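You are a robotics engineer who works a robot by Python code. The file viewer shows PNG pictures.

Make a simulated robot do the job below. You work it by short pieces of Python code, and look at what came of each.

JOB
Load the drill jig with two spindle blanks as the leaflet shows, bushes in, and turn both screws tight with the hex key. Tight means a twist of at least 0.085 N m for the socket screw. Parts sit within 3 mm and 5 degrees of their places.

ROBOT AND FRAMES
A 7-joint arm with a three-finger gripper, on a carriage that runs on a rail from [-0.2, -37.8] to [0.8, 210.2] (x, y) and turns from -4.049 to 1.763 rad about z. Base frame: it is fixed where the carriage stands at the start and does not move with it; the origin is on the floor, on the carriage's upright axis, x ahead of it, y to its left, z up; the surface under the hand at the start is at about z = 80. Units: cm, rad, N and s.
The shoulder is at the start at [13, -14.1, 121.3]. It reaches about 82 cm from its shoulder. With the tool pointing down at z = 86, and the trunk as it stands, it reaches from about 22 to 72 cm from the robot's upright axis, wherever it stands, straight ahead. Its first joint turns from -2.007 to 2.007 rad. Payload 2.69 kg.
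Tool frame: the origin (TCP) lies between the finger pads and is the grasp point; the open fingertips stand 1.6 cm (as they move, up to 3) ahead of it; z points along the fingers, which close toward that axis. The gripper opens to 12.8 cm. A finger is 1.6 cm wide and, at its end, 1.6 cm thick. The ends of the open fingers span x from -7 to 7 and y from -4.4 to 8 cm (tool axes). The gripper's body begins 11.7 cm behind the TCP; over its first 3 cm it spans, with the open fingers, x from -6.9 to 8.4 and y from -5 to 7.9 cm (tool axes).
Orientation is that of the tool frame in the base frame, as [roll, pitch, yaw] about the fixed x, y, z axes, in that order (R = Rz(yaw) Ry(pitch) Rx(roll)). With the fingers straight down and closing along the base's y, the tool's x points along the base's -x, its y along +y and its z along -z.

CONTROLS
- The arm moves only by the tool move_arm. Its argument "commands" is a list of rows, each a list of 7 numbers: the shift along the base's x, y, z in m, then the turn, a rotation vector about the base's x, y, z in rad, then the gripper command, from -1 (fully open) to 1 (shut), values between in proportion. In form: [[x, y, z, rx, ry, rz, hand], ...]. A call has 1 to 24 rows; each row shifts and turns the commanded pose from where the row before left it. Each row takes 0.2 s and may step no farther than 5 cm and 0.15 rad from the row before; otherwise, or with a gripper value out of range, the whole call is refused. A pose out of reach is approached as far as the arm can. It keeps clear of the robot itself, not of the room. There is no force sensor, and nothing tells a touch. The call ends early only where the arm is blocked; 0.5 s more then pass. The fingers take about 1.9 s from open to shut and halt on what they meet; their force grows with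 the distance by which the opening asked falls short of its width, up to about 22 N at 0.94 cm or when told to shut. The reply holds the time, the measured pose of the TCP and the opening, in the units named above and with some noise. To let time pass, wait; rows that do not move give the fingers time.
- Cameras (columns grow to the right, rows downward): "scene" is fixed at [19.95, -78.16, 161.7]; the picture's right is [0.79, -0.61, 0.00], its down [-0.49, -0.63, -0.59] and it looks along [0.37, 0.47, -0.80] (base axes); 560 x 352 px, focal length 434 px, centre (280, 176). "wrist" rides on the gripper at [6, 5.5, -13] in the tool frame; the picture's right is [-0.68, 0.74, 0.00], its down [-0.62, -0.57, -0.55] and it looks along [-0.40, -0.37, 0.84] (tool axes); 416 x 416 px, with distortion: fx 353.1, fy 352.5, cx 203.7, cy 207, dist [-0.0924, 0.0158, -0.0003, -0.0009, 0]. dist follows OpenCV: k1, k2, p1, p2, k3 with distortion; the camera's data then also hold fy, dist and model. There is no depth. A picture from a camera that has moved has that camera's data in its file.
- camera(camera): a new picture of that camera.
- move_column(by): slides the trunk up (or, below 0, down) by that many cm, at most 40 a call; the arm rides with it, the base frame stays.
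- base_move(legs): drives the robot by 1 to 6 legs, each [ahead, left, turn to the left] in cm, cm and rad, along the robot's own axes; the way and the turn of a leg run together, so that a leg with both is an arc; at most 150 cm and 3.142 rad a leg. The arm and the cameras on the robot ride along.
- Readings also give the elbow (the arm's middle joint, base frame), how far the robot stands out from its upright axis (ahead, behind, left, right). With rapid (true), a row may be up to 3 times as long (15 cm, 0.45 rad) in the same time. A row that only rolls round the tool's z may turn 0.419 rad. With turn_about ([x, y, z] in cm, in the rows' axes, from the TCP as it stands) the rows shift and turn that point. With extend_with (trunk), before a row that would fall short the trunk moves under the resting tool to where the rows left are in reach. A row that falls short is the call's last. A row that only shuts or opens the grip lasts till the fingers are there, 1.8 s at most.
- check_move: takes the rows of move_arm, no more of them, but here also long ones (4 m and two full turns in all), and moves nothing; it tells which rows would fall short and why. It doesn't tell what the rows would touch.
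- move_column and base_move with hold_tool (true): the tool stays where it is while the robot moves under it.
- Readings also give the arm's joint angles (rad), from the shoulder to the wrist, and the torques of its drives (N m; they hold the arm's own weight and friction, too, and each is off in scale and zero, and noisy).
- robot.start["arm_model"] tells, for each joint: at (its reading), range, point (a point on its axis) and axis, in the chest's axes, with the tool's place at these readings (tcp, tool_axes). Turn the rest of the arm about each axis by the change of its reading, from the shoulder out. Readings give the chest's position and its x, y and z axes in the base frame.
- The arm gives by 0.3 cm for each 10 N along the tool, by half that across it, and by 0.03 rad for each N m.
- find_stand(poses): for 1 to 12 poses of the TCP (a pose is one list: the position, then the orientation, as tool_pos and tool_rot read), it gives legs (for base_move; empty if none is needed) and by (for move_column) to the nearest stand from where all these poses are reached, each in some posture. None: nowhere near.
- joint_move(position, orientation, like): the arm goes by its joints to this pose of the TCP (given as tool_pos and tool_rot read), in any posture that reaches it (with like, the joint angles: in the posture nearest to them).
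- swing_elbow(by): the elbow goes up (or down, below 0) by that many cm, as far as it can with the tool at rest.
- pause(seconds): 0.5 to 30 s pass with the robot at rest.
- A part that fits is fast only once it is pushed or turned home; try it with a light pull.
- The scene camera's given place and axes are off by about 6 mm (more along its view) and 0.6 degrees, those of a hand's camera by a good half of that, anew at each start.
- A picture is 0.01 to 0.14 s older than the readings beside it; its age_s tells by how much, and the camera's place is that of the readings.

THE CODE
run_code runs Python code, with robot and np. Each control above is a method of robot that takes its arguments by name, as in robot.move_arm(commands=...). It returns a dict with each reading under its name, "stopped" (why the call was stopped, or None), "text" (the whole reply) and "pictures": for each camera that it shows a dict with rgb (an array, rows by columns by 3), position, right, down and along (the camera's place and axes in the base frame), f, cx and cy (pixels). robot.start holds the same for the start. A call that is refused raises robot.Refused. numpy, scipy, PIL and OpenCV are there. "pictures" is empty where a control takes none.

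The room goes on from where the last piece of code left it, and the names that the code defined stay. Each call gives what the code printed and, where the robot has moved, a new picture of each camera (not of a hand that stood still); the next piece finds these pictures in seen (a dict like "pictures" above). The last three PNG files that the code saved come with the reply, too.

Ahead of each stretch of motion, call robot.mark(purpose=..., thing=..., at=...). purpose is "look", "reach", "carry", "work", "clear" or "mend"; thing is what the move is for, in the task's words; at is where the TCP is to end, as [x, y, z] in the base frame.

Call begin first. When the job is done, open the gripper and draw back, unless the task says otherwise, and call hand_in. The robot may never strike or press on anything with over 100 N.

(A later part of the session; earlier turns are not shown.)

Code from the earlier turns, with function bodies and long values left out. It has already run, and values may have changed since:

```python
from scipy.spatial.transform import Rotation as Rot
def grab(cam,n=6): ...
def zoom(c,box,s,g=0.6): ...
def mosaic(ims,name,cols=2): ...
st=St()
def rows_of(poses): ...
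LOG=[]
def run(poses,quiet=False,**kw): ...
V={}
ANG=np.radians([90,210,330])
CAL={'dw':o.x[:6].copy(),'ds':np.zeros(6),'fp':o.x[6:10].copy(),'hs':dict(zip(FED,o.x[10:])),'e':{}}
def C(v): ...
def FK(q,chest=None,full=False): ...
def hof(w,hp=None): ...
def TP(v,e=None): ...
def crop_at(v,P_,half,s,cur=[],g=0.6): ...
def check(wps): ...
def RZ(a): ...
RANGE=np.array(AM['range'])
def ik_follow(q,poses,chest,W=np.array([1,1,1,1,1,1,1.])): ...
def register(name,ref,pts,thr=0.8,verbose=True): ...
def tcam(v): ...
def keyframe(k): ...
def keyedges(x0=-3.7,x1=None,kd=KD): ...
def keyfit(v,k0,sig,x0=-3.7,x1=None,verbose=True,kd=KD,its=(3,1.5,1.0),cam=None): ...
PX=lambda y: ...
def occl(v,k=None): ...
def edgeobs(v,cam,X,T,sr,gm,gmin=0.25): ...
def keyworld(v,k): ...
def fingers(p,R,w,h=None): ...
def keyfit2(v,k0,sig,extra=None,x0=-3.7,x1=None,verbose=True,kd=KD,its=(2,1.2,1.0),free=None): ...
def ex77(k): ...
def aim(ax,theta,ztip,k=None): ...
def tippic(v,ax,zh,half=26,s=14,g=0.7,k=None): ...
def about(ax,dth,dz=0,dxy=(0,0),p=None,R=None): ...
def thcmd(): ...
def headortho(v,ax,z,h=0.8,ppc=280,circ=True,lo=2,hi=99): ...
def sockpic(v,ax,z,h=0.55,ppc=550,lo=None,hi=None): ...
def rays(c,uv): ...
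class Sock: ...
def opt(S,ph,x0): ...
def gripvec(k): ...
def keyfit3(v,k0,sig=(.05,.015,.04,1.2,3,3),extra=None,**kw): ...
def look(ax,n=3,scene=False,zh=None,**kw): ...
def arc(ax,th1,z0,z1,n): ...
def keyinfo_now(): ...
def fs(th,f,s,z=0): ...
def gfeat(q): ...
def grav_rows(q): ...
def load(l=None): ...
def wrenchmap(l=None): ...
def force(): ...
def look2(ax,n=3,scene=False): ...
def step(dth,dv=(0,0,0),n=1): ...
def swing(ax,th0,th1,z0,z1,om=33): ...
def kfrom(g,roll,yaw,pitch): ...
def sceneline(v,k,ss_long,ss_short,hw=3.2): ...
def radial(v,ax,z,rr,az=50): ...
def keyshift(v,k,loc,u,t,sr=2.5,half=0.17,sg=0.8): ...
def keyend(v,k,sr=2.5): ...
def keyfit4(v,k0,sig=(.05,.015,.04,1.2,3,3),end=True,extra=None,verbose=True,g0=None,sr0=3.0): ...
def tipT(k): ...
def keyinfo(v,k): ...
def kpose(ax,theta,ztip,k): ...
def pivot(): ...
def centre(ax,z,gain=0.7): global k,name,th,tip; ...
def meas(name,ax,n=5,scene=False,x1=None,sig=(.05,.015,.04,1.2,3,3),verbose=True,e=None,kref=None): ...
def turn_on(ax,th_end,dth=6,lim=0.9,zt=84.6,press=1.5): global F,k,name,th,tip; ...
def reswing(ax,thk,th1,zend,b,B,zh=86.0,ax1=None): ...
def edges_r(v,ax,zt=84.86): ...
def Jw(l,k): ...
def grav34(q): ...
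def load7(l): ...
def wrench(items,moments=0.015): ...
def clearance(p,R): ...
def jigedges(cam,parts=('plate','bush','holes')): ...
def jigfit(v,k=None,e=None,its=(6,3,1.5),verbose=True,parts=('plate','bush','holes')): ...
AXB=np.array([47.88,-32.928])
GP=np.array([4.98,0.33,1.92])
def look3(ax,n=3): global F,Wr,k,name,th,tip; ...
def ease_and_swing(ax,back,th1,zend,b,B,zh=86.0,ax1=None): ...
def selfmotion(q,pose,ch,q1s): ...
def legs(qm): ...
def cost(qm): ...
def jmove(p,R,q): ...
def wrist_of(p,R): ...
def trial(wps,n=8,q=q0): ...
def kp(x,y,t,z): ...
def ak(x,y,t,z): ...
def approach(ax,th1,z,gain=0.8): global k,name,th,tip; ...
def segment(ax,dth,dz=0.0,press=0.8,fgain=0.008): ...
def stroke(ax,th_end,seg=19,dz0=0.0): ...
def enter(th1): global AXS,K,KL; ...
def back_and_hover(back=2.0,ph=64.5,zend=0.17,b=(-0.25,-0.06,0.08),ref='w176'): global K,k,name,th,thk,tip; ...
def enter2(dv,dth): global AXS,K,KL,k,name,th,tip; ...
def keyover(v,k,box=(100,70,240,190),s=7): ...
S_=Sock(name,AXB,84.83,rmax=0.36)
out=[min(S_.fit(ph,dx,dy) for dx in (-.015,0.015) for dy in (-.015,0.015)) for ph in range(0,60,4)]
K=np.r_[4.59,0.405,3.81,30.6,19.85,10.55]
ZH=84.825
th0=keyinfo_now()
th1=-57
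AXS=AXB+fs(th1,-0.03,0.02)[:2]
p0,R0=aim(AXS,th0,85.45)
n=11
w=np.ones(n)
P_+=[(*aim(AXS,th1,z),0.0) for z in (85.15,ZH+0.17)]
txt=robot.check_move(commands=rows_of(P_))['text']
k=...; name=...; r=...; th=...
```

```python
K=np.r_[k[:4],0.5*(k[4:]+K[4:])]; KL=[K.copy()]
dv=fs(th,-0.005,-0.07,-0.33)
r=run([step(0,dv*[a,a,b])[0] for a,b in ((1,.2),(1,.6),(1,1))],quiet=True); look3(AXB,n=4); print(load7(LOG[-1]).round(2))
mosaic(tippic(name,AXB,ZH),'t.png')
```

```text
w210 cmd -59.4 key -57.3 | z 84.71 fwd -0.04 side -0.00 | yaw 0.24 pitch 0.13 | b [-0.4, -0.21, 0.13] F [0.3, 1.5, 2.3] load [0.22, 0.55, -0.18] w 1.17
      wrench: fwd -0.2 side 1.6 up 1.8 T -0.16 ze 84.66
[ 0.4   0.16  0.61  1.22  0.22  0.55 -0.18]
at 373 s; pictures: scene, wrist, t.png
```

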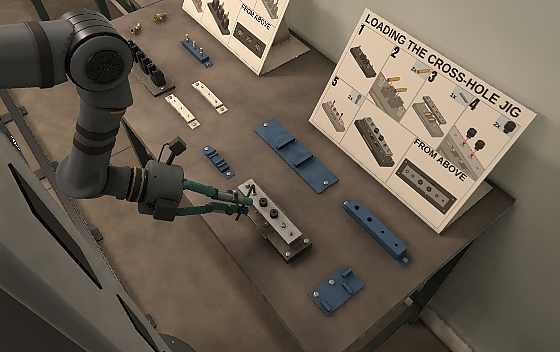

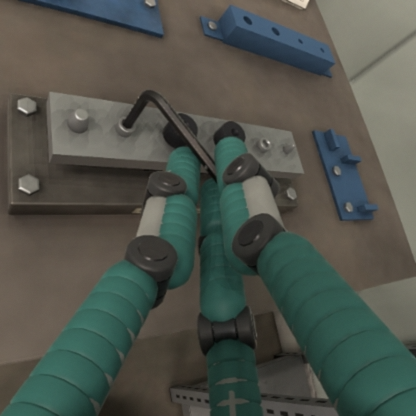

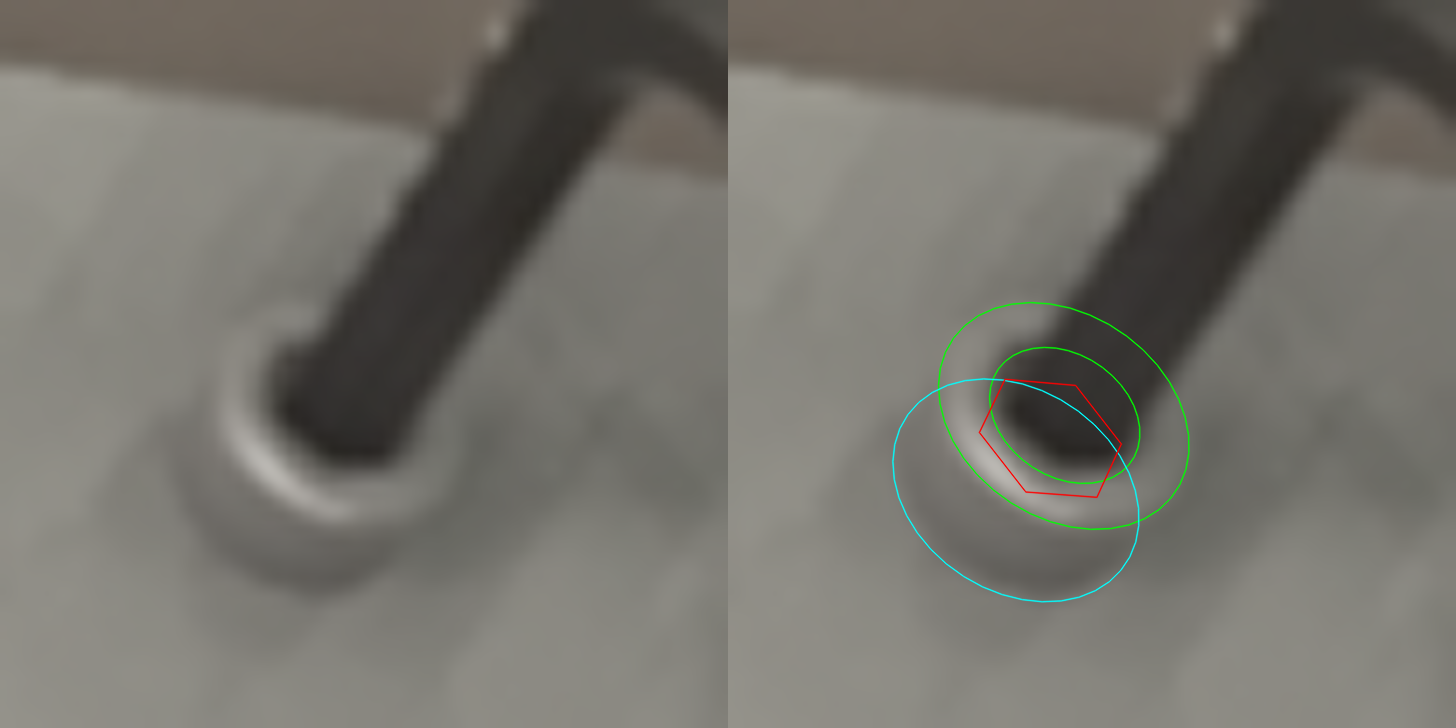

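```python
dv=fs(th,0.01,0.03,-0.12)
r=run([step(-0.7*a,dv*[a,a,b])[0] for a,b in ((1,.4),(1,1))],quiet=True); look3(AXB,n=4); print(load7(LOG[-1]).round(2))
mosaic(tippic(name,AXB,ZH),'t.png')
```

```text
w211 cmd -60.1 key -57.9 | z 84.60 fwd -0.04 side -0.00 | yaw 0.25 pitch 0.18 | b [-0.43, -0.22, 0.13] F [0.4, -0.2, 2.1] load [-0.22, 0.13, -0.13] w 1.17
      wrench: fwd 0.4 side 0.5 up 1.2 T -0.16 ze 84.55
[ 0.03 -0.05  0.47  0.94 -0.22  0.13 -0.13]
at 374 s; pictures: scene, wrist, t.png
```

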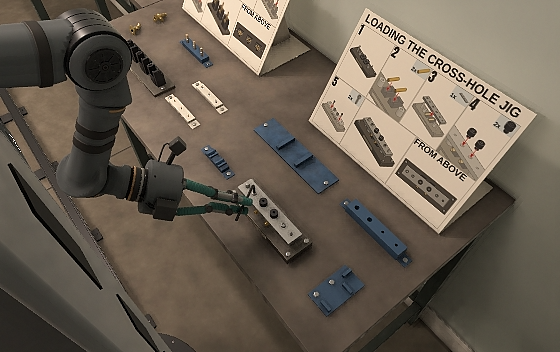

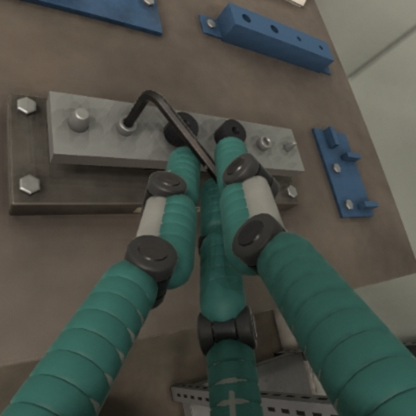

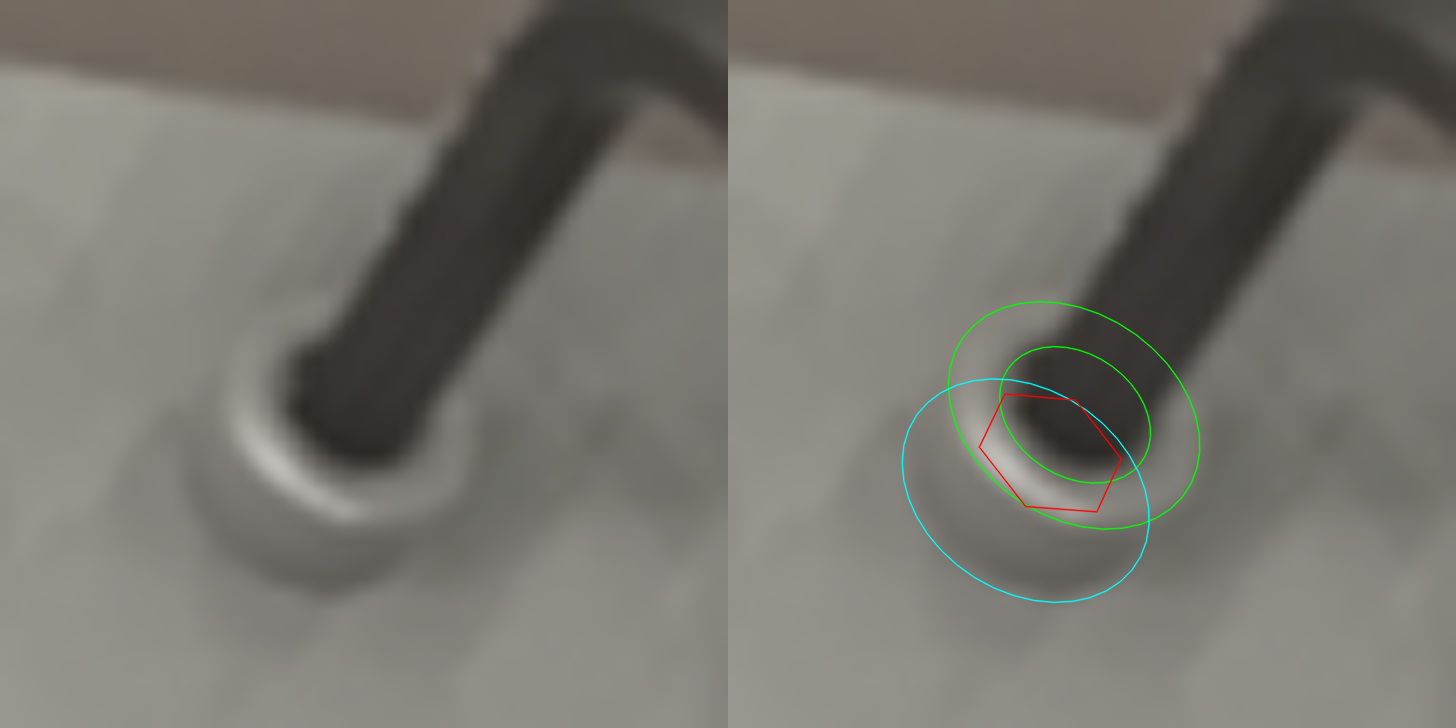

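```python
r=run(step(-13,fs(thcmd(),0.0,-0.015,-0.04),3),quiet=True); look3(AXB,n=5); print(load7(LOG[-1]).round(2),r.get('joint angles'))
mosaic(tippic(name,AXB,ZH),'t.png')
```

```text
w212 cmd -73.1 key -68.8 | z 84.58 fwd -0.04 side 0.00 | yaw -2.16 pitch -0.19 | b [-0.41, -0.35, 0.16] F [0.4, -1.6, 1.4] load [-0.71, 0.27, 0.15] w 1.2
      wrench: fwd 6.4 side 0.6 up -0.7 T 0.47 ze 84.52
[-2.03 -1.82  0.06  0.56 -0.71  0.27  0.15] [-1.733, 1.461, 1.751, 1.777, 1.384, -1.546, 2.573]
at 375 s; pictures: scene, wrist, t.png
```

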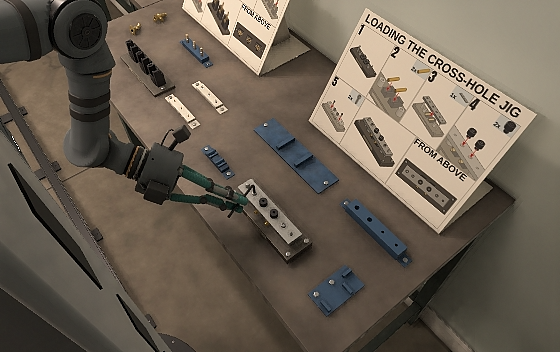

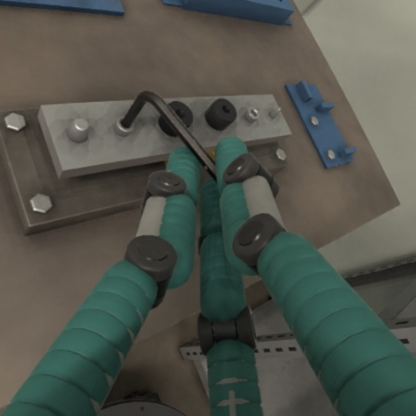

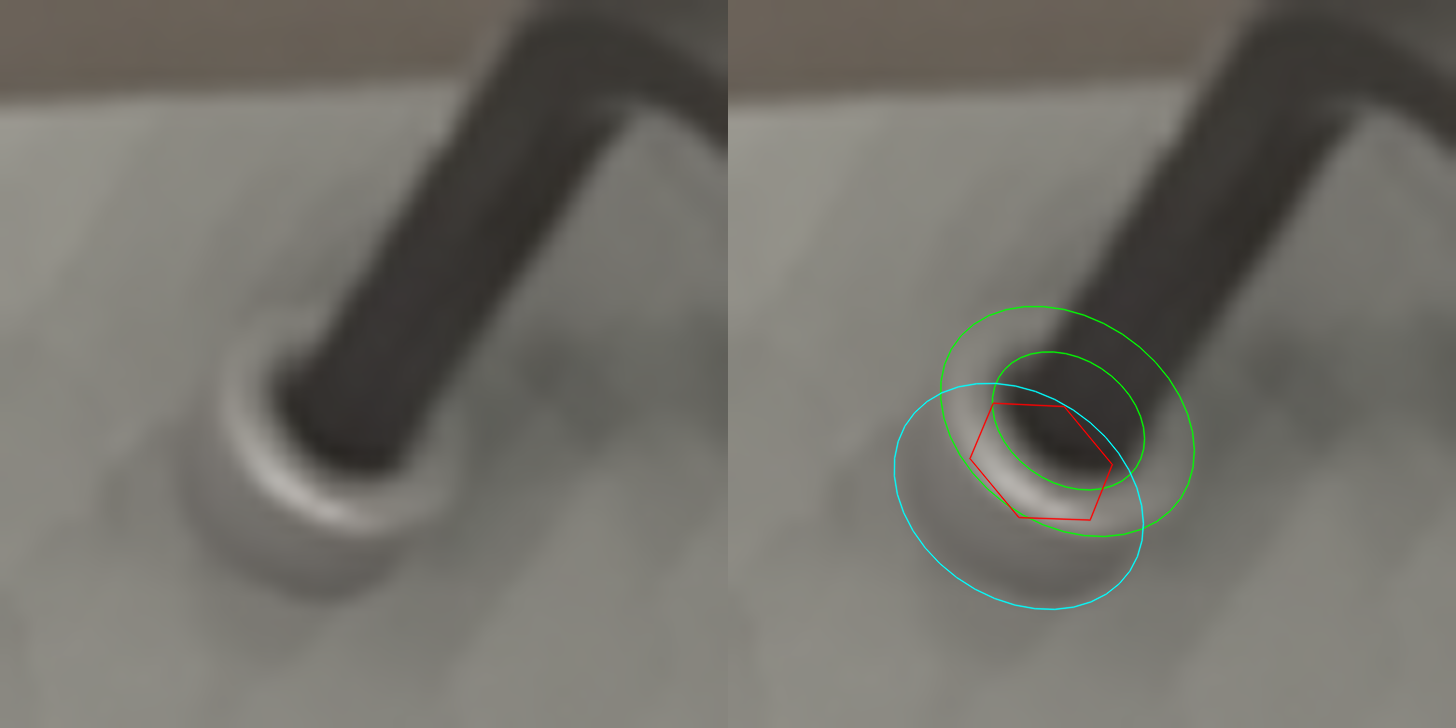

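```python
print(np.degrees(ANG).round(1),hof(1.17),hof(1.9),hof(2.5))
def flat(kk,tilt=(0,0,0),corner=np.array([52.3,-59.87,81.45])):
    c0,Rk=keyframe(kk); Rw=Rot.from_rotvec(np.radians(tilt)).as_matrix(); R=Rw@Rk.T
    g=np.array([0,*gripvec(kk)[1:]]); gw=corner-np.array([gripvec(kk)[0],0,0]); return gw-R@g,R
for lab,kk in (('now',K),('yaw0',kfrom(GP,30.6,0,0)),('pick',kfrom(GP,10,0,0))):
    p,R=flat(kk); print(lab,p.round(2),R.T.round(2).tolist())
    for w_ in (1.17,1.9):
        f_=fingers(p,R,w_)
        print('   w',w_,[ (f_[i].mean(0).round(2).tolist(),round(f_[i][:,2].min(),2)) for i in (0,2,4)])
print([ (v,TP(v)[0].round(1).tolist()) for v in ('w70','w71','w72','w73','w74','w75','w76','w77','w78') if v in V and v in CAL['e']])
mosaic([zoom(C(v),(0,0,416,416),2,0.7) for v in ('w72','w73','w74','w75') if v in V],'t3.png',2)
```

```text
[ 90. 210. 330.] 2.8171110614444363 2.8977311971552067 2.9487404537745756
now [ 46.57 -60.51  83.13] [[0.92, -0.18, 0.34], [0.02, -0.86, -0.51], [0.39, 0.47, -0.79]]
   w 1.17 [([47.7, -60.38, 80.21], np.float64(79.73)), ([46.56, -58.37, 80.85], np.float64(80.37)), ([48.77, -58.81, 81.67], np.float64(81.19))]
   w 1.9 [([47.73, -60.65, 79.96], np.float64(79.48)), ([46.29, -58.11, 80.77], np.float64(80.29)), ([49.09, -58.67, 81.8], np.float64(81.32))]
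yaw0 [ 47.32 -60.56  83.27] [[1.0, 0.0, 0.0], [0.0, -0.86, -0.51], [0.0, 0.51, -0.86]]
   w 1.17 [([47.34, -60.32, 80.14], np.float64(79.74)), ([46.14, -58.53, 81.2], np.float64(80.8)), ([48.54, -58.53, 81.2], np.float64(80.8))]
   w 1.9 [([47.34, -60.59, 79.89], np.float64(79.49)), ([45.82, -58.34, 81.22], np.float64(80.83)), ([48.86, -58.34, 81.22], np.float64(80.83))]
pick [ 47.32 -59.88  83.4 ] [[1.0, 0.0, 0.0], [0.0, -0.98, -0.17], [0.0, 0.17, -0.98]]
   w 1.17 [([47.34, -60.75, 80.38], np.float64(80.25)), ([46.14, -58.71, 80.74], np.float64(80.61)), ([48.54, -58.71, 80.74], np.float64(80.61))]
   w 1.9 [([47.34, -61.1, 80.24], np.float64(80.11)), ([45.82, -58.51, 80.7], np.float64(80.56)), ([48.86, -58.51, 80.7], np.float64(80.56))]
[('w70', [47.9, -33.0, 87.3]), ('w71', [47.9, -32.9, 87.3]), ('w72', [47.5, -60.6, 87.3]), ('w73', [47.4, -60.0, 84.9]), ('w74', [47.4, -59.9, 83.7]), ('w75', [47.3, -59.9, 83.6]), ('w77', [43.3, -45.8, 90.0]), ('w78', [43.2, -45.0, 89.1])]
at 375 s; pictures: t3.png
```

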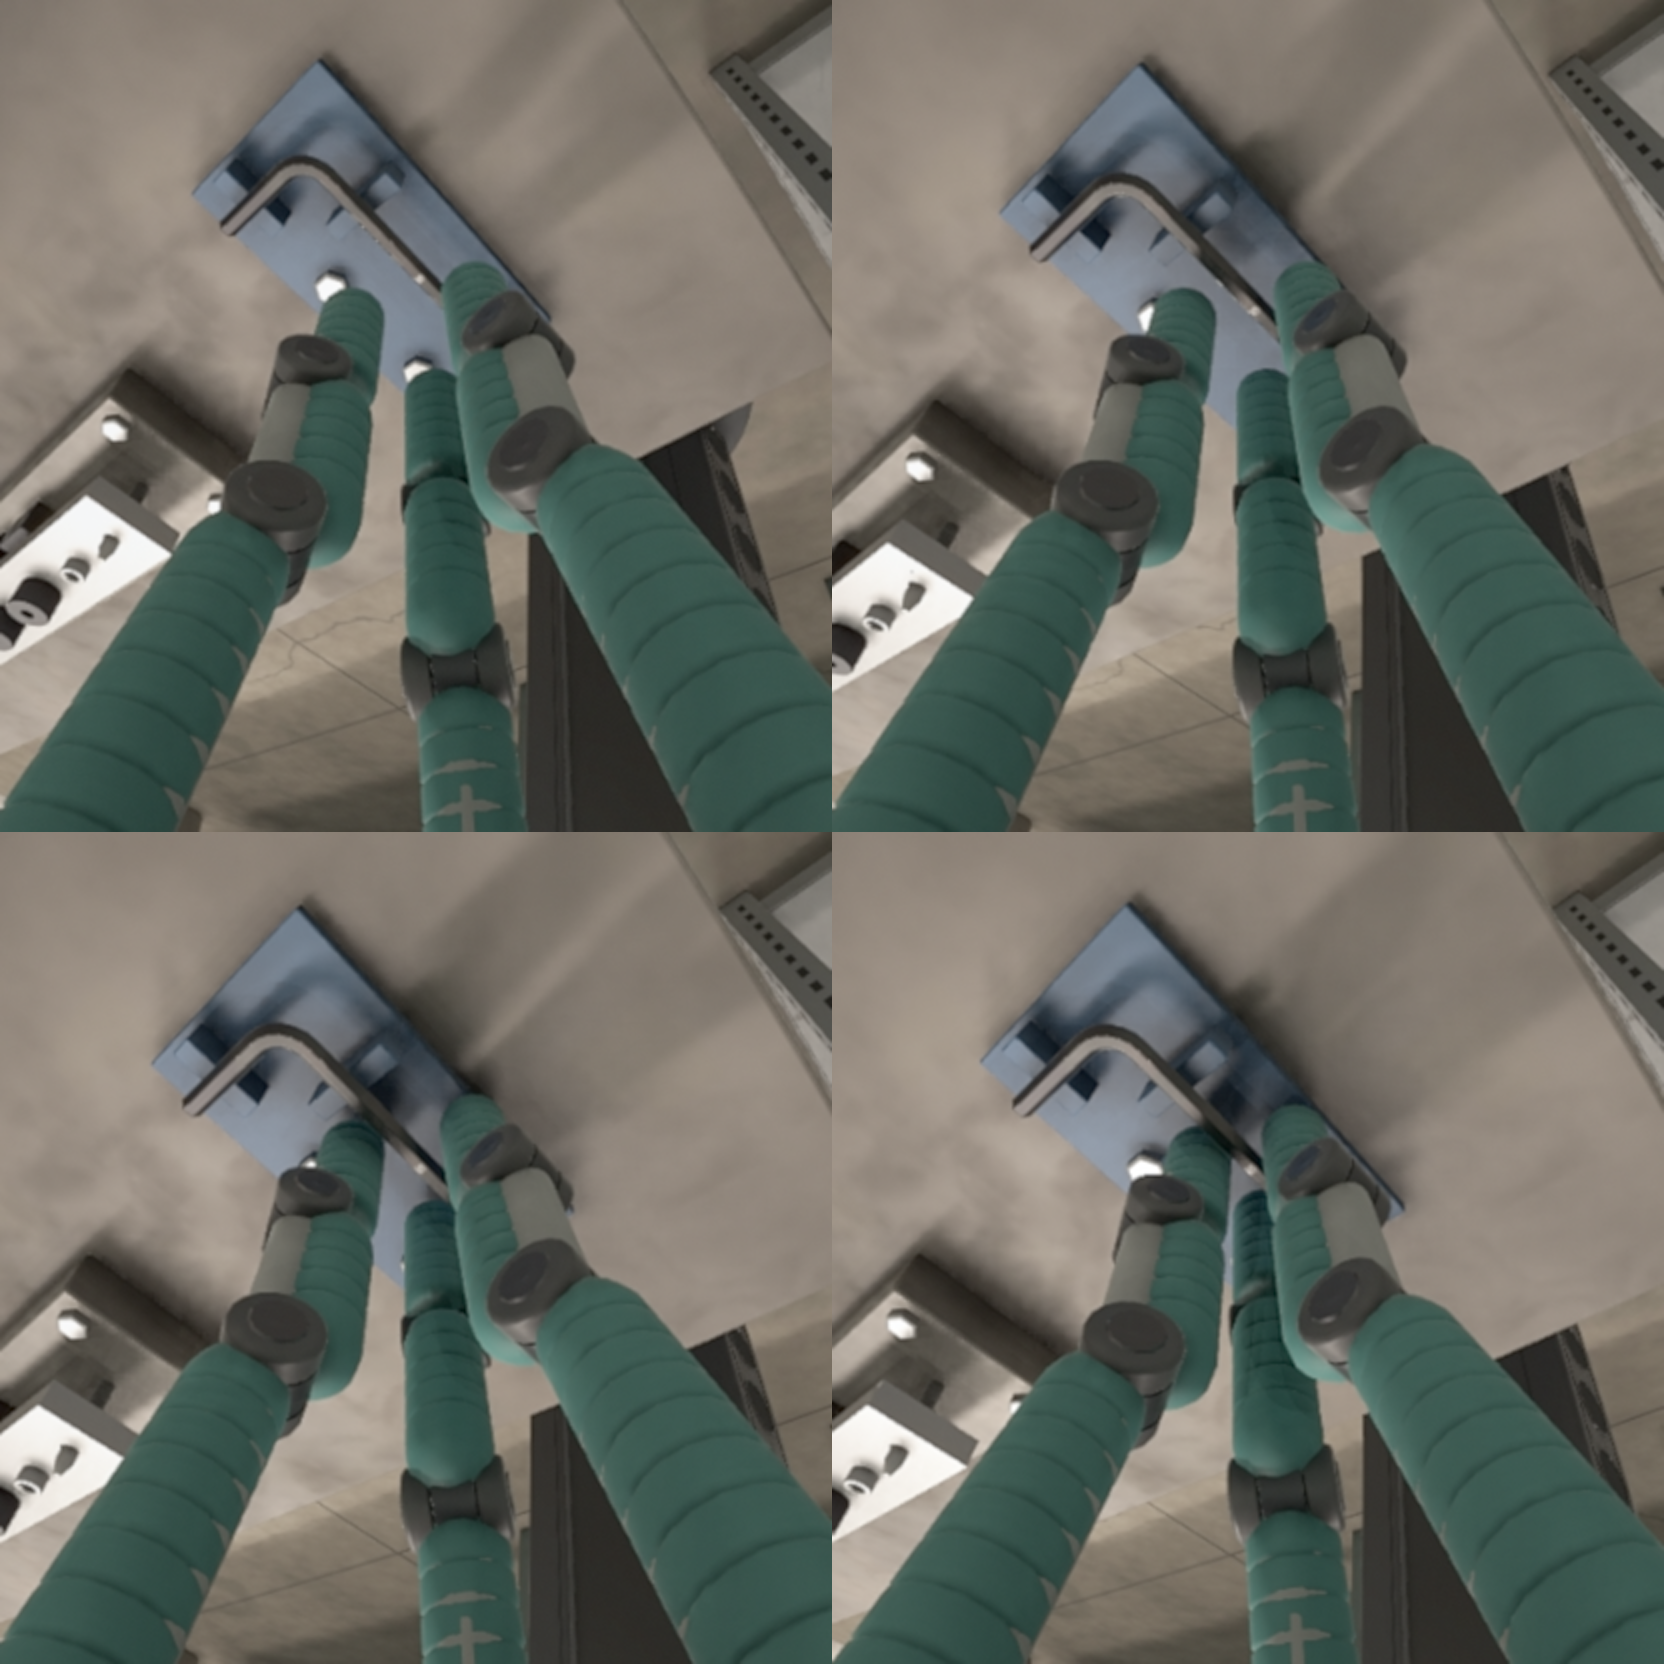

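```python
sc=grab('scene',8); V['hs']=sc
print([v for v in V if v.startswith('w7')])
ims=[]
for v in ('w76','w75','w72'):
    if v in V:
        c=V[v]; ims.append(zoom(c,(70,20,290,240),4,0.7))
try:
    ims.append(crop_at('hs',[48.5,-58.5,81],36,12,[]))
except Exception as e:
    print(e); ims.append(zoom(sc,(300,255,372,327),12))
mosaic(ims,'t3.png',2)
q=np.array(st.last['joint angles']); ch=np.array(st.last['chest position'])
pT,RT=flat(K,(-8,0,0),np.array([52.3,-59.87,81.8])); print(pT,RT.T.round(2))
f_=fingers(pT,RT,1.17); print([ (f_[i].mean(0).round(2).tolist(),round(f_[i][:,2].min(),2)) for i in (0,2,4)])
up=(st.p+[0,0,2.0],st.R)
trial([up,(pT+[0,0,6],RT),(pT,RT)],n=12,q=q)
```

```text
['w7', 'w70', 'w71', 'w72', 'w72s', 'w73', 'w74', 'w75', 'w76', 'w77', 'w77s', 'w77b', 'w78', 'w78s', 'w79', 'w79s']
[ 46.57 -60.27  83.56] [[ 0.92 -0.13  0.36]
 [ 0.02 -0.92 -0.38]
 [ 0.39  0.36 -0.85]]
[([47.7, -60.55, 80.64], np.float64(80.22)), ([46.56, -58.47, 81.0], np.float64(80.58)), ([48.77, -58.79, 81.87], np.float64(81.45))]
    [-1.73  1.43  1.71  1.78  1.43 -1.49  2.54] 0.0 0.3 el [ 30. -13. 125.] wr [ 26. -15. 102.]
    [-1.74  1.44  1.68  1.82  1.43 -1.5   2.55] 0.0 0.31 el [ 30. -13. 126.] wr [ 26. -15. 103.]
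    [-1.05  1.81  1.31  2.17  0.06 -1.02  2.62] 0.0 0.34 el [ 34. -43. 137.] wr [ 31. -40. 114.]
    [ 0.26  0.7   1.29  2.28 -0.48 -0.78  2.95] 0.317 0.25 el [ 37. -65. 138.] wr [ 34. -60. 115.]
    [ 0.4   0.7   1.42  2.19 -0.61 -0.8   2.95] 0.279 0.24 el [ 33. -69. 134.] wr [ 30. -63. 111.]
    [ 0.4   0.7   1.44  2.19 -0.61 -0.8   2.95] 0.295 0.24 el [ 33. -69. 133.] wr [ 30. -62. 111.]
   would fall short: row 2, 3 (row 2: joint 7 at its end (1 is at the shoulder); short by 4.7 cm and 0.244 rad; another posture of the arm reaches the last pose; with extend
at 375 s; pictures: scene, wrist, t3.png
```

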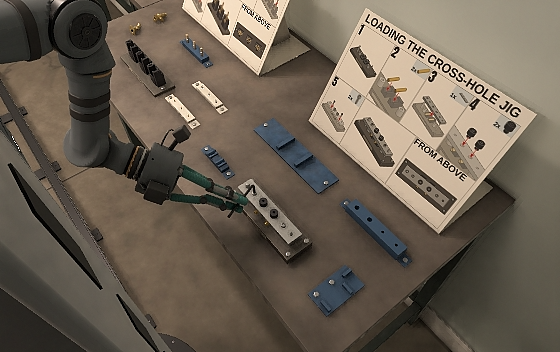

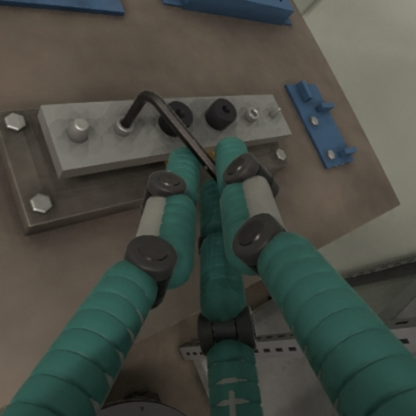

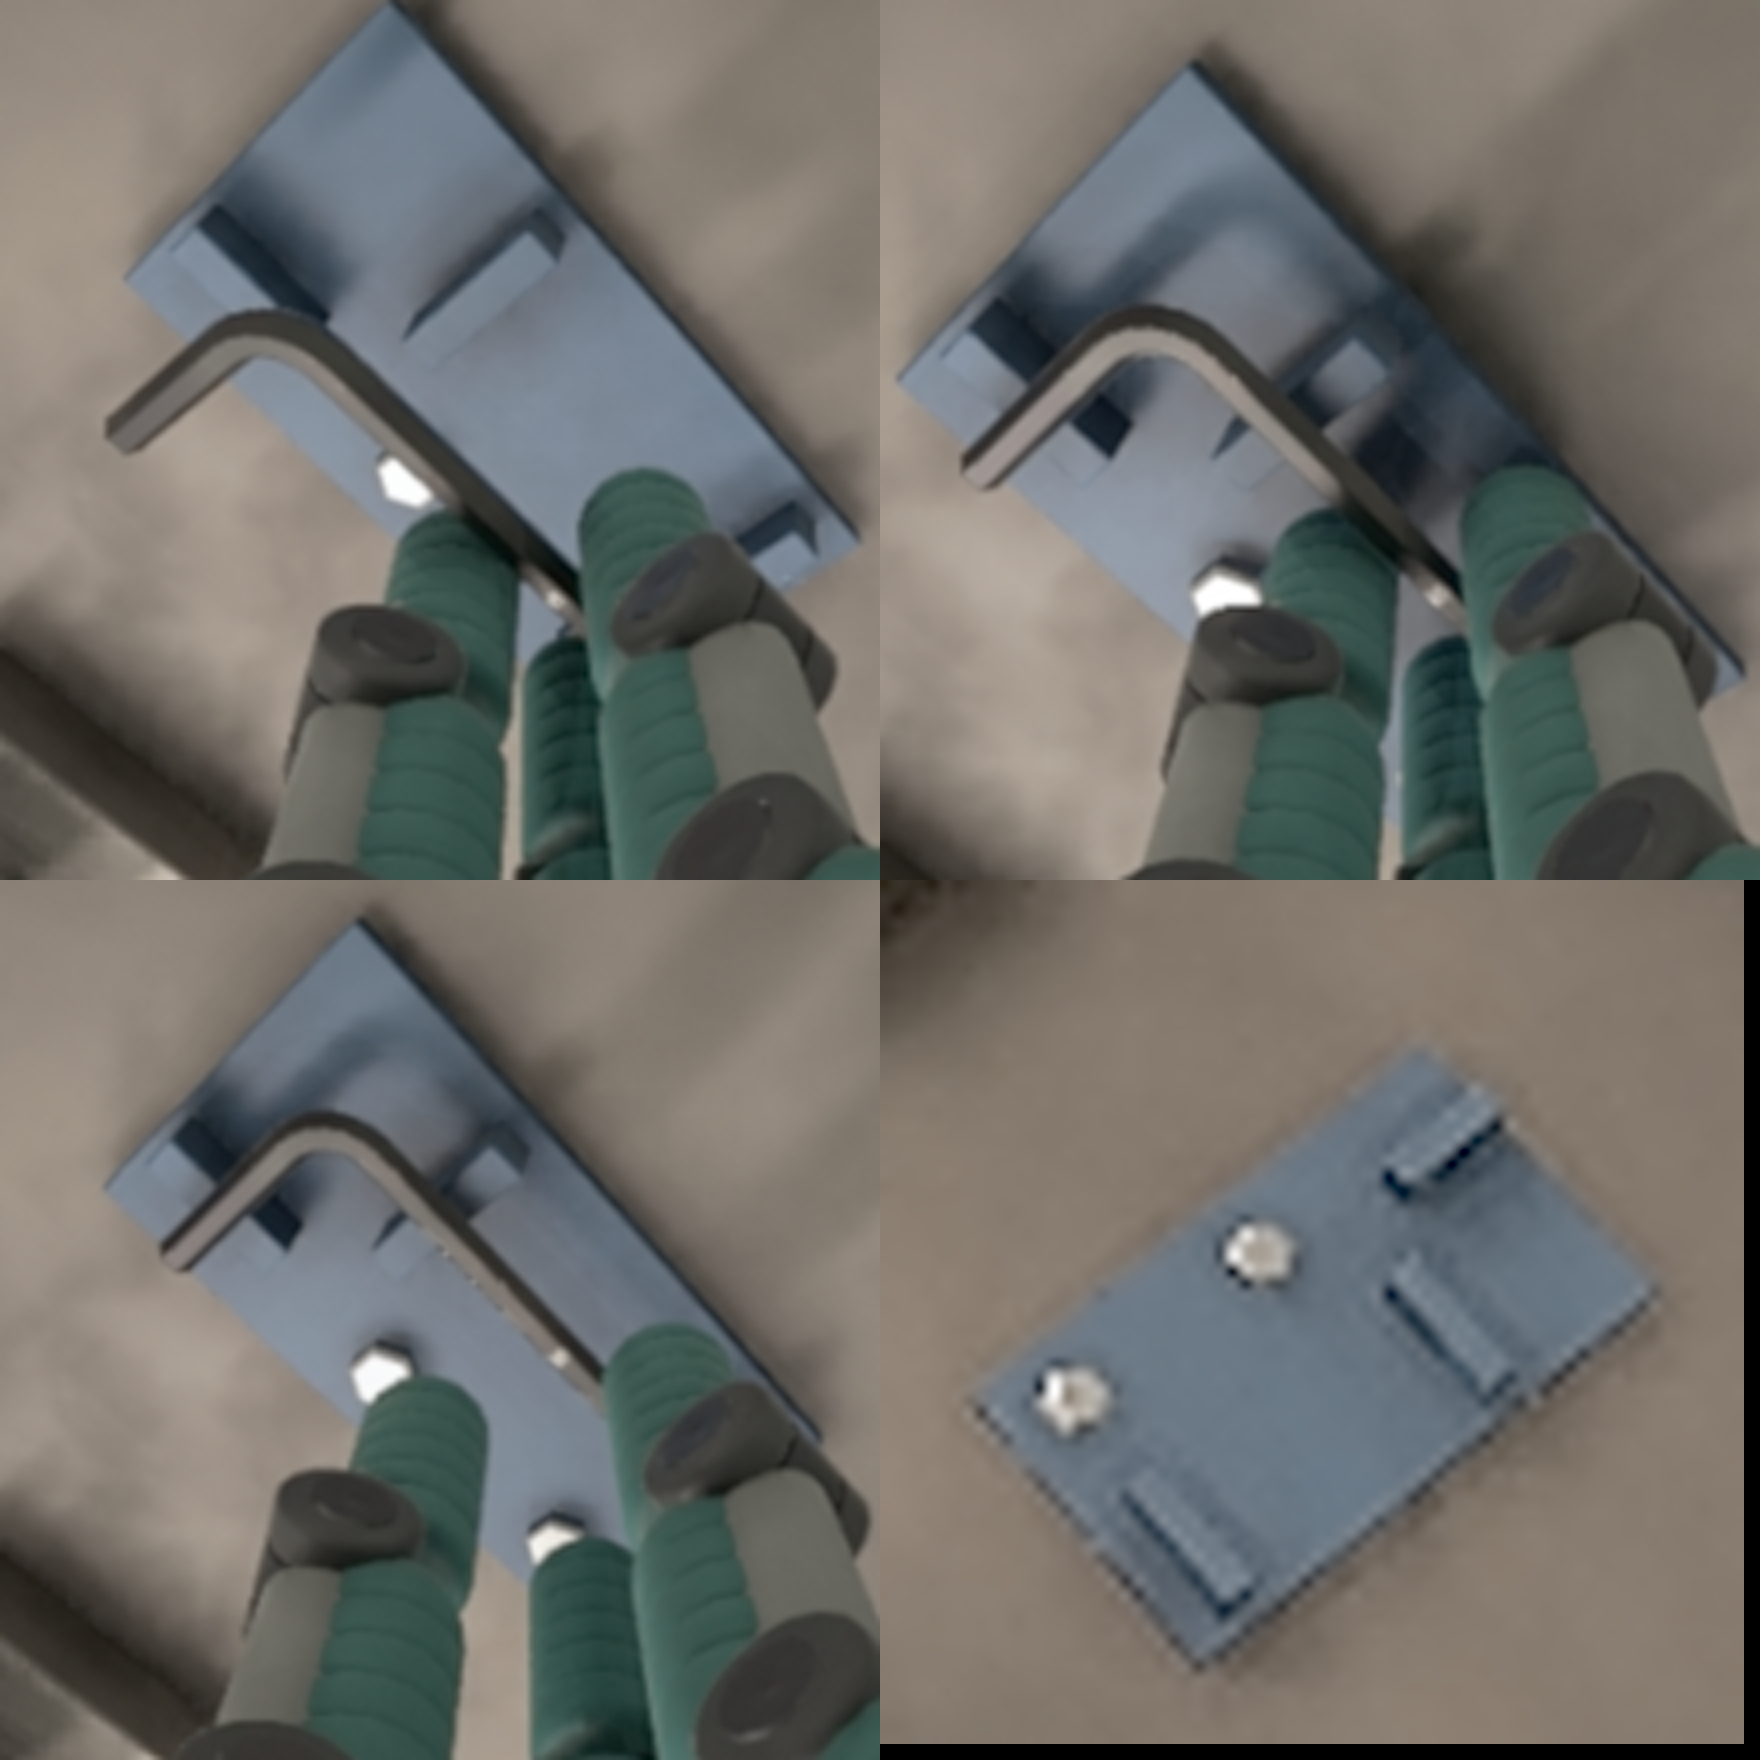

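```python
rng=np.random.default_rng(0)
def iksols(p,R,ch,n=120):
    S=[]
    for i in range(n):
        q_=RANGE[:,0]+(RANGE[:,1]-RANGE[:,0])*rng.random(7)
        for rep in range(3):
            o=ik_follow(q_,[(p,R)],ch)[0]; q_=o[0]
            if o[1]<2e-4: S.append(o); break
    return S
pH=pT+np.array([0,0,3.0])
for dz in (0,-12):
    S=iksols(pH,RT,ch+[0,0,dz],60); S.sort(key=lambda o:np.abs(o[0]-q).sum())
    print('chest',ch[2]+dz,len(S))
    for o in S[:14]: print('  ',o[0].round(2),'el',o[3].round(0),'wr',o[4].round(0),'s',round(o[2],2))
```

```text
chest 133.03 16
   [-0.22  1.41  1.5   1.33  0.62  0.84  1.04] el [ 32. -61. 132.] wr [ 36. -70. 110.] s 0.27
   [-0.29  1.49  1.52  1.26  0.57  0.88  1.08] el [ 32. -60. 131.] wr [ 36. -70. 110.] s 0.28
   [-0.36  1.55  1.54  1.18  0.51  0.93  1.12] el [ 31. -59. 130.] wr [ 36. -70. 110.] s 0.28
   [0.1  1.04 1.44 1.61 0.94 0.68 0.79] el [ 33. -65. 133.] wr [ 36. -70. 110.] s 0.23
   [0.33 0.74 1.42 1.75 1.2  0.63 0.59] el [ 34. -68. 134.] wr [ 36. -70. 110.] s 0.2
   [ 1.35 -0.76  1.42  1.74  1.67  0.65  0.6 ] el [ 33. -69. 134.] wr [ 36. -70. 110.] s 0.17
   [-0.6   1.79  1.67  0.82 -2.19 -1.14 -1.26] el [ 29. -55. 127.] wr [ 36. -70. 110.] s 0.26
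   [-0.15  1.34  1.48  1.4  -2.04 -0.79 -1.74] el [ 32. -62. 132.] wr [ 36. -70. 110.] s 0.26
   [ 1.92 -1.44  1.51  1.3   1.2   0.62  1.3 ] el [ 26. -65. 131.] wr [ 36. -70. 110.] s 0.23
   [-0.03  1.21  1.46  1.51 -1.96 -0.74 -1.86] el [ 33. -63. 133.] wr [ 36. -70. 110.] s 0.25
   [ 0.01  1.15  1.45  1.54 -1.92 -0.72 -1.91] el [ 33. -64. 133.] wr [ 36. -70. 110.] s 0.24
   [ 0.15  0.98  1.44  1.64 -1.8  -0.67 -2.05] el [ 34. -66. 133.] wr [ 36. -70. 110.] s 0.22
   [ 1.03 -0.29  1.42  1.86 -1.1  -0.67 -2.4 ] el [ 35. -70. 134.] wr [ 36. -70. 110.] s 0.16
   [ 1.06 -0.34  1.42  1.85 -1.1  -0.67 -2.39] el [ 35. -70. 134.] wr [ 36. -70. 110.] s 0.16
chest 121.03 17
   [-0.27  1.46  1.12  1.6   0.51  0.93  1.12] el [ 31. -59. 130.] wr [ 36. -70. 110.] s 0.3
   [-0.32  1.51  1.14  1.56  0.48  0.95  1.14] el [ 31. -58. 130.] wr [ 36. -70. 110.] s 0.31
   [-0.13  1.31  1.08  1.73  0.61  0.85  1.06] el [ 32. -60. 131.] wr [ 36. -70. 110.] s 0.29
   [-0.09  1.27  1.08  1.76  0.64  0.83  1.04] el [ 32. -61. 132.] wr [ 36. -70. 110.] s 0.28
   [0.03 1.13 1.05 1.85 0.73 0.78 0.98] el [ 32. -62. 132.] wr [ 36. -70. 110.] s 0.26
   [0.21 0.91 1.02 1.97 0.89 0.71 0.87] el [ 33. -64. 133.] wr [ 36. -70. 110.] s 0.23
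   [0.24 0.87 1.02 1.99 0.92 0.7  0.85] el [ 33. -64. 133.] wr [ 36. -70. 110.] s 0.23
   [0.42 0.62 1.   2.08 1.1  0.66 0.74] el [ 33. -66. 133.] wr [ 36. -70. 110.] s 0.2
   [-0.36  1.56  1.15  1.51 -2.16 -0.98 -1.46] el [ 31. -57. 129.] wr [ 36. -70. 110.] s 0.3
   [ 1.93 -1.45  1.12  1.61  1.07  0.64  1.44] el [ 25. -65. 130.] wr [ 36. -70. 110.] s 0.23
   [ 0.14  0.99  1.03  1.93 -1.93 -0.73 -1.85] el [ 33. -63. 133.] wr [ 36. -70. 110.] s 0.24
   [ 0.21  0.9   1.02  1.98 -1.88 -0.7  -1.91] el [ 33. -64. 133.] wr [ 36. -70. 110.] s 0.23
   [ 0.59  0.38  1.    2.14 -1.55 -0.64 -2.16] el [ 34. -67. 134.] wr [ 36. -70. 110.] s 0.18
   [ 1.02 -0.29  1.    2.16 -1.3  -0.64 -2.18] el [ 33. -68. 134.] wr [ 36. -70. 110.] s 0.15
at 375 s; pictures: none, as the robot has not moved
```

```python
def keypts(p,R,kk=None):
    c0,Rk=keyframe(K if kk is None else kk); return np.array([p+R@(c0+Rk@v) for v in ([-9.2,0,0],[0,0,0],[0,3.29,0])])
pU,RU=st.p+[0,0,3.0],RZ(np.radians(4))@st.R
qU=ik_follow(q,[(pU,RU)],ch)[0][0]; print(qU.round(2))
pH=pT+np.array([0,0,4.0])
for seed in ([-0.29,1.49,1.52,1.26,0.57,0.88,1.08],[0.1,1.04,1.44,1.61,0.94,0.68,0.79]):
    qH=ik_follow(np.array(seed),[(pH,RT)],ch)[0][0]; print('target',qH.round(2))
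    for t in np.linspace(0,1,11):
        p,R,Ts=FK(qU+(qH-qU)*t,ch,True); print('  ',round(t,1),p.round(1),R[:,2].round(2),'key low',keypts(p,R)[:,2].min().round(1),'el',Ts[3][0].round(0),'wr',Ts[5][0].round(0))
    W_=[(pU,RU)]+[FK(qU+(qH-qU)*t,ch) for t in np.linspace(0,1,21)[1:]]
    print(check(W_)[:300])
```

```text
[-1.76  1.5   1.65  1.9   1.35 -1.58  2.6 ]
target [-0.3   1.5   1.49  1.28  0.56  0.88  1.09]
   0.0 [ 42.4 -33.   91.3] [ 0.64 -0.61 -0.47] key low 87.3 el [ 30. -15. 127.] wr [ 24. -16. 104.]
   0.1 [ 42.3 -37.2  88. ] [ 0.47 -0.66 -0.59] key low 83.5 el [ 33. -18. 128.] wr [ 29. -19. 104.]
   0.2 [ 42.2 -40.2  84.9] [ 0.31 -0.64 -0.71] key low 79.8 el [ 36. -22. 128.] wr [ 33. -22. 105.]
   0.3 [ 42.3 -42.4  82.3] [ 0.18 -0.55 -0.81] key low 76.7 el [ 38. -27. 129.] wr [ 37. -27. 105.]
   0.4 [ 42.8 -44.2  80.3] [ 0.09 -0.43 -0.9 ] key low 74.6 el [ 39. -32. 129.] wr [ 40. -32. 105.]
   0.5 [ 43.7 -45.8  79.3] [ 0.05 -0.28 -0.96] key low 73.6 el [ 40. -37. 130.] wr [ 42. -38. 106.]
   0.6 [ 44.9 -47.7  79.1] [ 0.06 -0.12 -0.99] key low 73.7 el [ 39. -42. 130.] wr [ 43. -44. 107.]
   0.7 [ 46. -50.  80.] [ 0.1   0.03 -0.99] key low 75.1 el [ 38. -46. 130.] wr [ 43. -51. 108.]
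   0.8 [ 46.8 -52.9  81.7] [ 0.18  0.17 -0.97] key low 77.6 el [ 37. -51. 131.] wr [ 42. -58. 109.]
   0.9 [ 47.1 -56.4  84.3] [ 0.27  0.28 -0.92] key low 81.1 el [ 34. -55. 131.] wr [ 39. -64. 110.]
   1.0 [ 46.6 -60.3  87.6] [ 0.39  0.36 -0.85] key low 85.3 el [ 31. -59. 132.] wr [ 36. -70. 111.]
every row is in reach
target [0.1  1.05 1.41 1.64 0.94 0.68 0.8 ]
   0.0 [ 42.4 -33.   91.3] [ 0.64 -0.61 -0.47] key low 87.3 el [ 30. -15. 127.] wr [ 24. -16. 104.]
   0.1 [ 41.8 -37.8  88.6] [ 0.45 -0.68 -0.58] key low 83.9 el [ 34. -18. 128.] wr [ 29. -19. 105.]
   0.2 [ 40.7 -41.3  86. ] [ 0.26 -0.68 -0.69] key low 80.6 el [ 37. -22. 129.] wr [ 34. -22. 105.]
   0.3 [ 39.8 -43.7  83.7] [ 0.09 -0.61 -0.79] key low 77.7 el [ 40. -27. 129.] wr [ 37. -27. 106.]
   0.4 [ 39.4 -45.3  81.9] [-0.03 -0.48 -0.88] key low 75.5 el [ 42. -32. 130.] wr [ 40. -32. 106.]
   0.5 [ 39.6 -46.6  80.6] [-0.1  -0.31 -0.95] key low 74.3 el [ 42. -38. 131.] wr [ 42. -38. 107.]
   0.6 [ 40.6 -47.9  80.2] [-0.1  -0.13 -0.99] key low 74.2 el [ 42. -44. 131.] wr [ 43. -44. 108.]
   0.7 [ 42.1 -49.7  80.7] [-0.04  0.04 -1.  ] key low 75.2 el [ 42. -49. 132.] wr [ 43. -51. 109.]
   0.8 [ 43.9 -52.2  82.1] [ 0.07  0.19 -0.98] key low 77.5 el [ 40. -55. 133.] wr [ 42. -58. 109.]
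   0.9 [ 45.5 -55.7  84.4] [ 0.22  0.3  -0.93] key low 80.9 el [ 37. -60. 134.] wr [ 39. -64. 110.]
   1.0 [ 46.6 -60.3  87.6] [ 0.39  0.36 -0.85] key low 85.3 el [ 33. -65. 134.] wr [ 36. -70. 111.]
every row is in reach
at 375 s; pictures: scene, wrist
```

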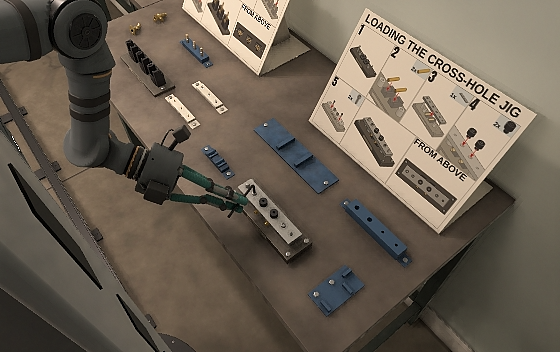

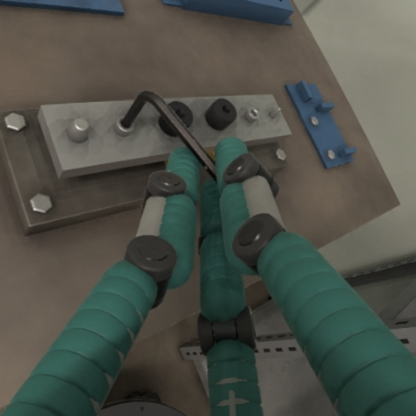

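```python
qH=ik_follow(np.array([-0.29,1.49,1.52,1.26,0.57,0.88,1.08]),[(pH,RT)],ch)[0][0]
def arc(pU,RU,qU,n=20,zc=1.5,ts=None):
    W_=[]
    for t in (np.linspace(0,1,n+1)[1:] if ts is None else ts):
        p,R=FK(qU+(qH-qU)*t,ch); s=t
        pp=pU+(pH-pU)*s; pp[2]=pU[2]+(pH[2]-pU[2])*s**3+4*zc*s*(1-s)*1.6
        W_.append((pp,R))
    return W_
for zc in (1.5,2.5):
    W_=arc(pU,RU,qU,zc=zc); o=ik_follow(qU,W_,ch)
    for (p,R),(qq,e,s,el,wr) in list(zip(W_,o))[1::2]: print('  ',p.round(1),'key',keypts(p,R)[:,2].round(1),keypts(p,R)[2,:2].round(1),qq.round(2),round(e,3),round(s,2))
    print(check([(pU,RU)]+W_+[(pT,RT)])[:300])
print([round(Rot.from_matrix(b[1]@a[1].T).magnitude(),2) for a,b in zip(W_[:-1],W_[1:])])
```

```text
[ 42.8 -35.7  92.1] key [91.6 90.9 87.6] [ 48.3 -35.9] [-1.61  1.44  1.49  1.98  1.31 -1.31  2.45] 0.0 0.3
   [ 43.2 -38.5  92.8] key [92.3 90.8 87.7] [ 48.2 -38.9] [-1.44  1.4   1.35  2.04  1.25 -1.06  2.29] 0.0 0.28
   [ 43.6 -41.2  93.2] key [92.8 90.6 87.7] [ 48.2 -41.4] [-1.25  1.37  1.22  2.07  1.17 -0.82  2.13] 0.0 0.25
   [ 44.1 -43.9  93.3] key [93.  90.2 87.6] [ 48.3 -43.6] [-1.06  1.35  1.13  2.09  1.08 -0.58  1.96] 0.0 0.21
   [ 44.5 -46.6  93.2] key [92.8 89.8 87.5] [ 48.6 -45.6] [-0.87  1.33  1.08  2.07  0.97 -0.34  1.82] 0.0 0.17
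   [ 44.9 -49.4  92.8] key [92.3 89.3 87.3] [ 49.2 -47.5] [-0.7   1.34  1.07  2.01  0.83 -0.1   1.71] 0.0 0.14
   [ 45.3 -52.1  92. ] key [91.3 88.6 87.1] [ 49.9 -49.6] [-0.61  1.42  1.12  1.87  0.69  0.17  1.59] 0.0 0.15
   [ 45.7 -54.8  90.9] key [89.9 87.9 86.8] [ 50.7 -51.7] [-0.53  1.48  1.21  1.69  0.63  0.42  1.41] 0.0 0.2
   [ 46.2 -57.5  89.4] key [88.1 87.  86.2] [ 51.5 -54.1] [-0.4   1.48  1.33  1.53  0.62  0.64  1.22] 0.0 0.25
   [ 46.6 -60.3  87.6] key [85.8 85.8 85.3] [ 52.3 -56.6] [-0.24  1.43  1.47  1.35  0.61  0.85  1.05] 0.0 0.28
every row is in reach
   [ 42.8 -35.7  92.7] key [92.1 91.4 88.2] [ 48.3 -35.9] [-1.61  1.44  1.47  2.    1.31 -1.31  2.45] 0.0 0.3
   [ 43.2 -38.5  93.8] key [93.3 91.9 88.7] [ 48.2 -38.9] [-1.44  1.4   1.31  2.07  1.25 -1.06  2.28] 0.0 0.28
   [ 43.6 -41.2  94.5] key [94.2 92.  89. ] [ 48.2 -41.4] [-1.25  1.37  1.18  2.11  1.18 -0.81  2.11] 0.0 0.24
   [ 44.1 -43.9  94.9] key [94.5 91.8 89.1] [ 48.3 -43.6] [-1.05  1.34  1.08  2.13  1.11 -0.57  1.93] 0.0 0.2
   [ 44.5 -46.6  94.8] key [94.4 91.4 89.1] [ 48.6 -45.6] [-0.85  1.31  1.02  2.11  1.01 -0.33  1.78] 0.0 0.16
   [ 44.9 -49.4  94.3] key [93.8 90.8 88.9] [ 49.2 -47.5] [-0.67  1.3   1.02  2.06  0.88 -0.09  1.66] 0.0 0.13
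   [ 45.3 -52.1  93.4] key [92.7 90.  88.5] [ 49.9 -49.6] [-0.56  1.36  1.07  1.93  0.75  0.16  1.54] 0.0 0.15
   [ 45.7 -54.8  91.9] key [90.9 88.9 87.8] [ 50.7 -51.7] [-0.47  1.43  1.17  1.76  0.69  0.4   1.37] 0.0 0.2
   [ 46.2 -57.5  90. ] key [88.6 87.5 86.8] [ 51.5 -54.1] [-0.35  1.43  1.3   1.59  0.66  0.62  1.19] 0.0 0.25
   [ 46.6 -60.3  87.6] key [85.8 85.8 85.3] [ 52.3 -56.6] [-0.19  1.38  1.46  1.4   0.65  0.82  1.02] 0.0 0.27
every row is in reach
[0.11, 0.11, 0.11, 0.1, 0.1, 0.1, 0.09, 0.09, 0.09, 0.09, 0.08, 0.08, 0.08, 0.08, 0.08, 0.08, 0.08, 0.08, 0.08]
at 375 s; pictures: scene, wrist
```

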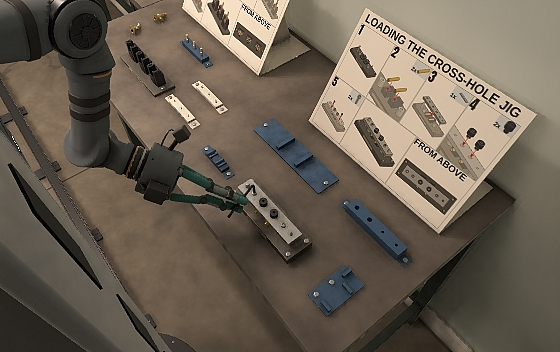

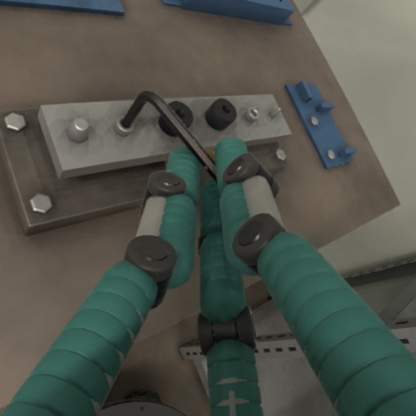

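```python
r=run(step(4.0,(0,0,0.06),2),quiet=True); look3(AXB,n=5); print(load7(LOG[-1]).round(2),r.get('joint angles'),r['chest position'])
mosaic(tippic(name,AXB,ZH-0.01),'t.png')
```

```text
w213 cmd -69.1 key -65.9 | z 84.64 fwd -0.10 side -0.01 | yaw -1.12 pitch 0.17 | b [-0.44, -0.25, 0.19] F [0.3, -3.1, 0.6] load [-0.78, -0.68, 0.01] w 1.2
      wrench: fwd 0.8 side -2.2 up -0.2 T -0.11 ze 84.51
[-0.69 -0.85 -0.52 -0.79 -0.78 -0.68  0.01] [-1.747, 1.539, 1.754, 1.829, 1.293, -1.639, 2.62] [-0.18, -37.2, 133.03]
at 376 s; pictures: scene, wrist, t.png
```

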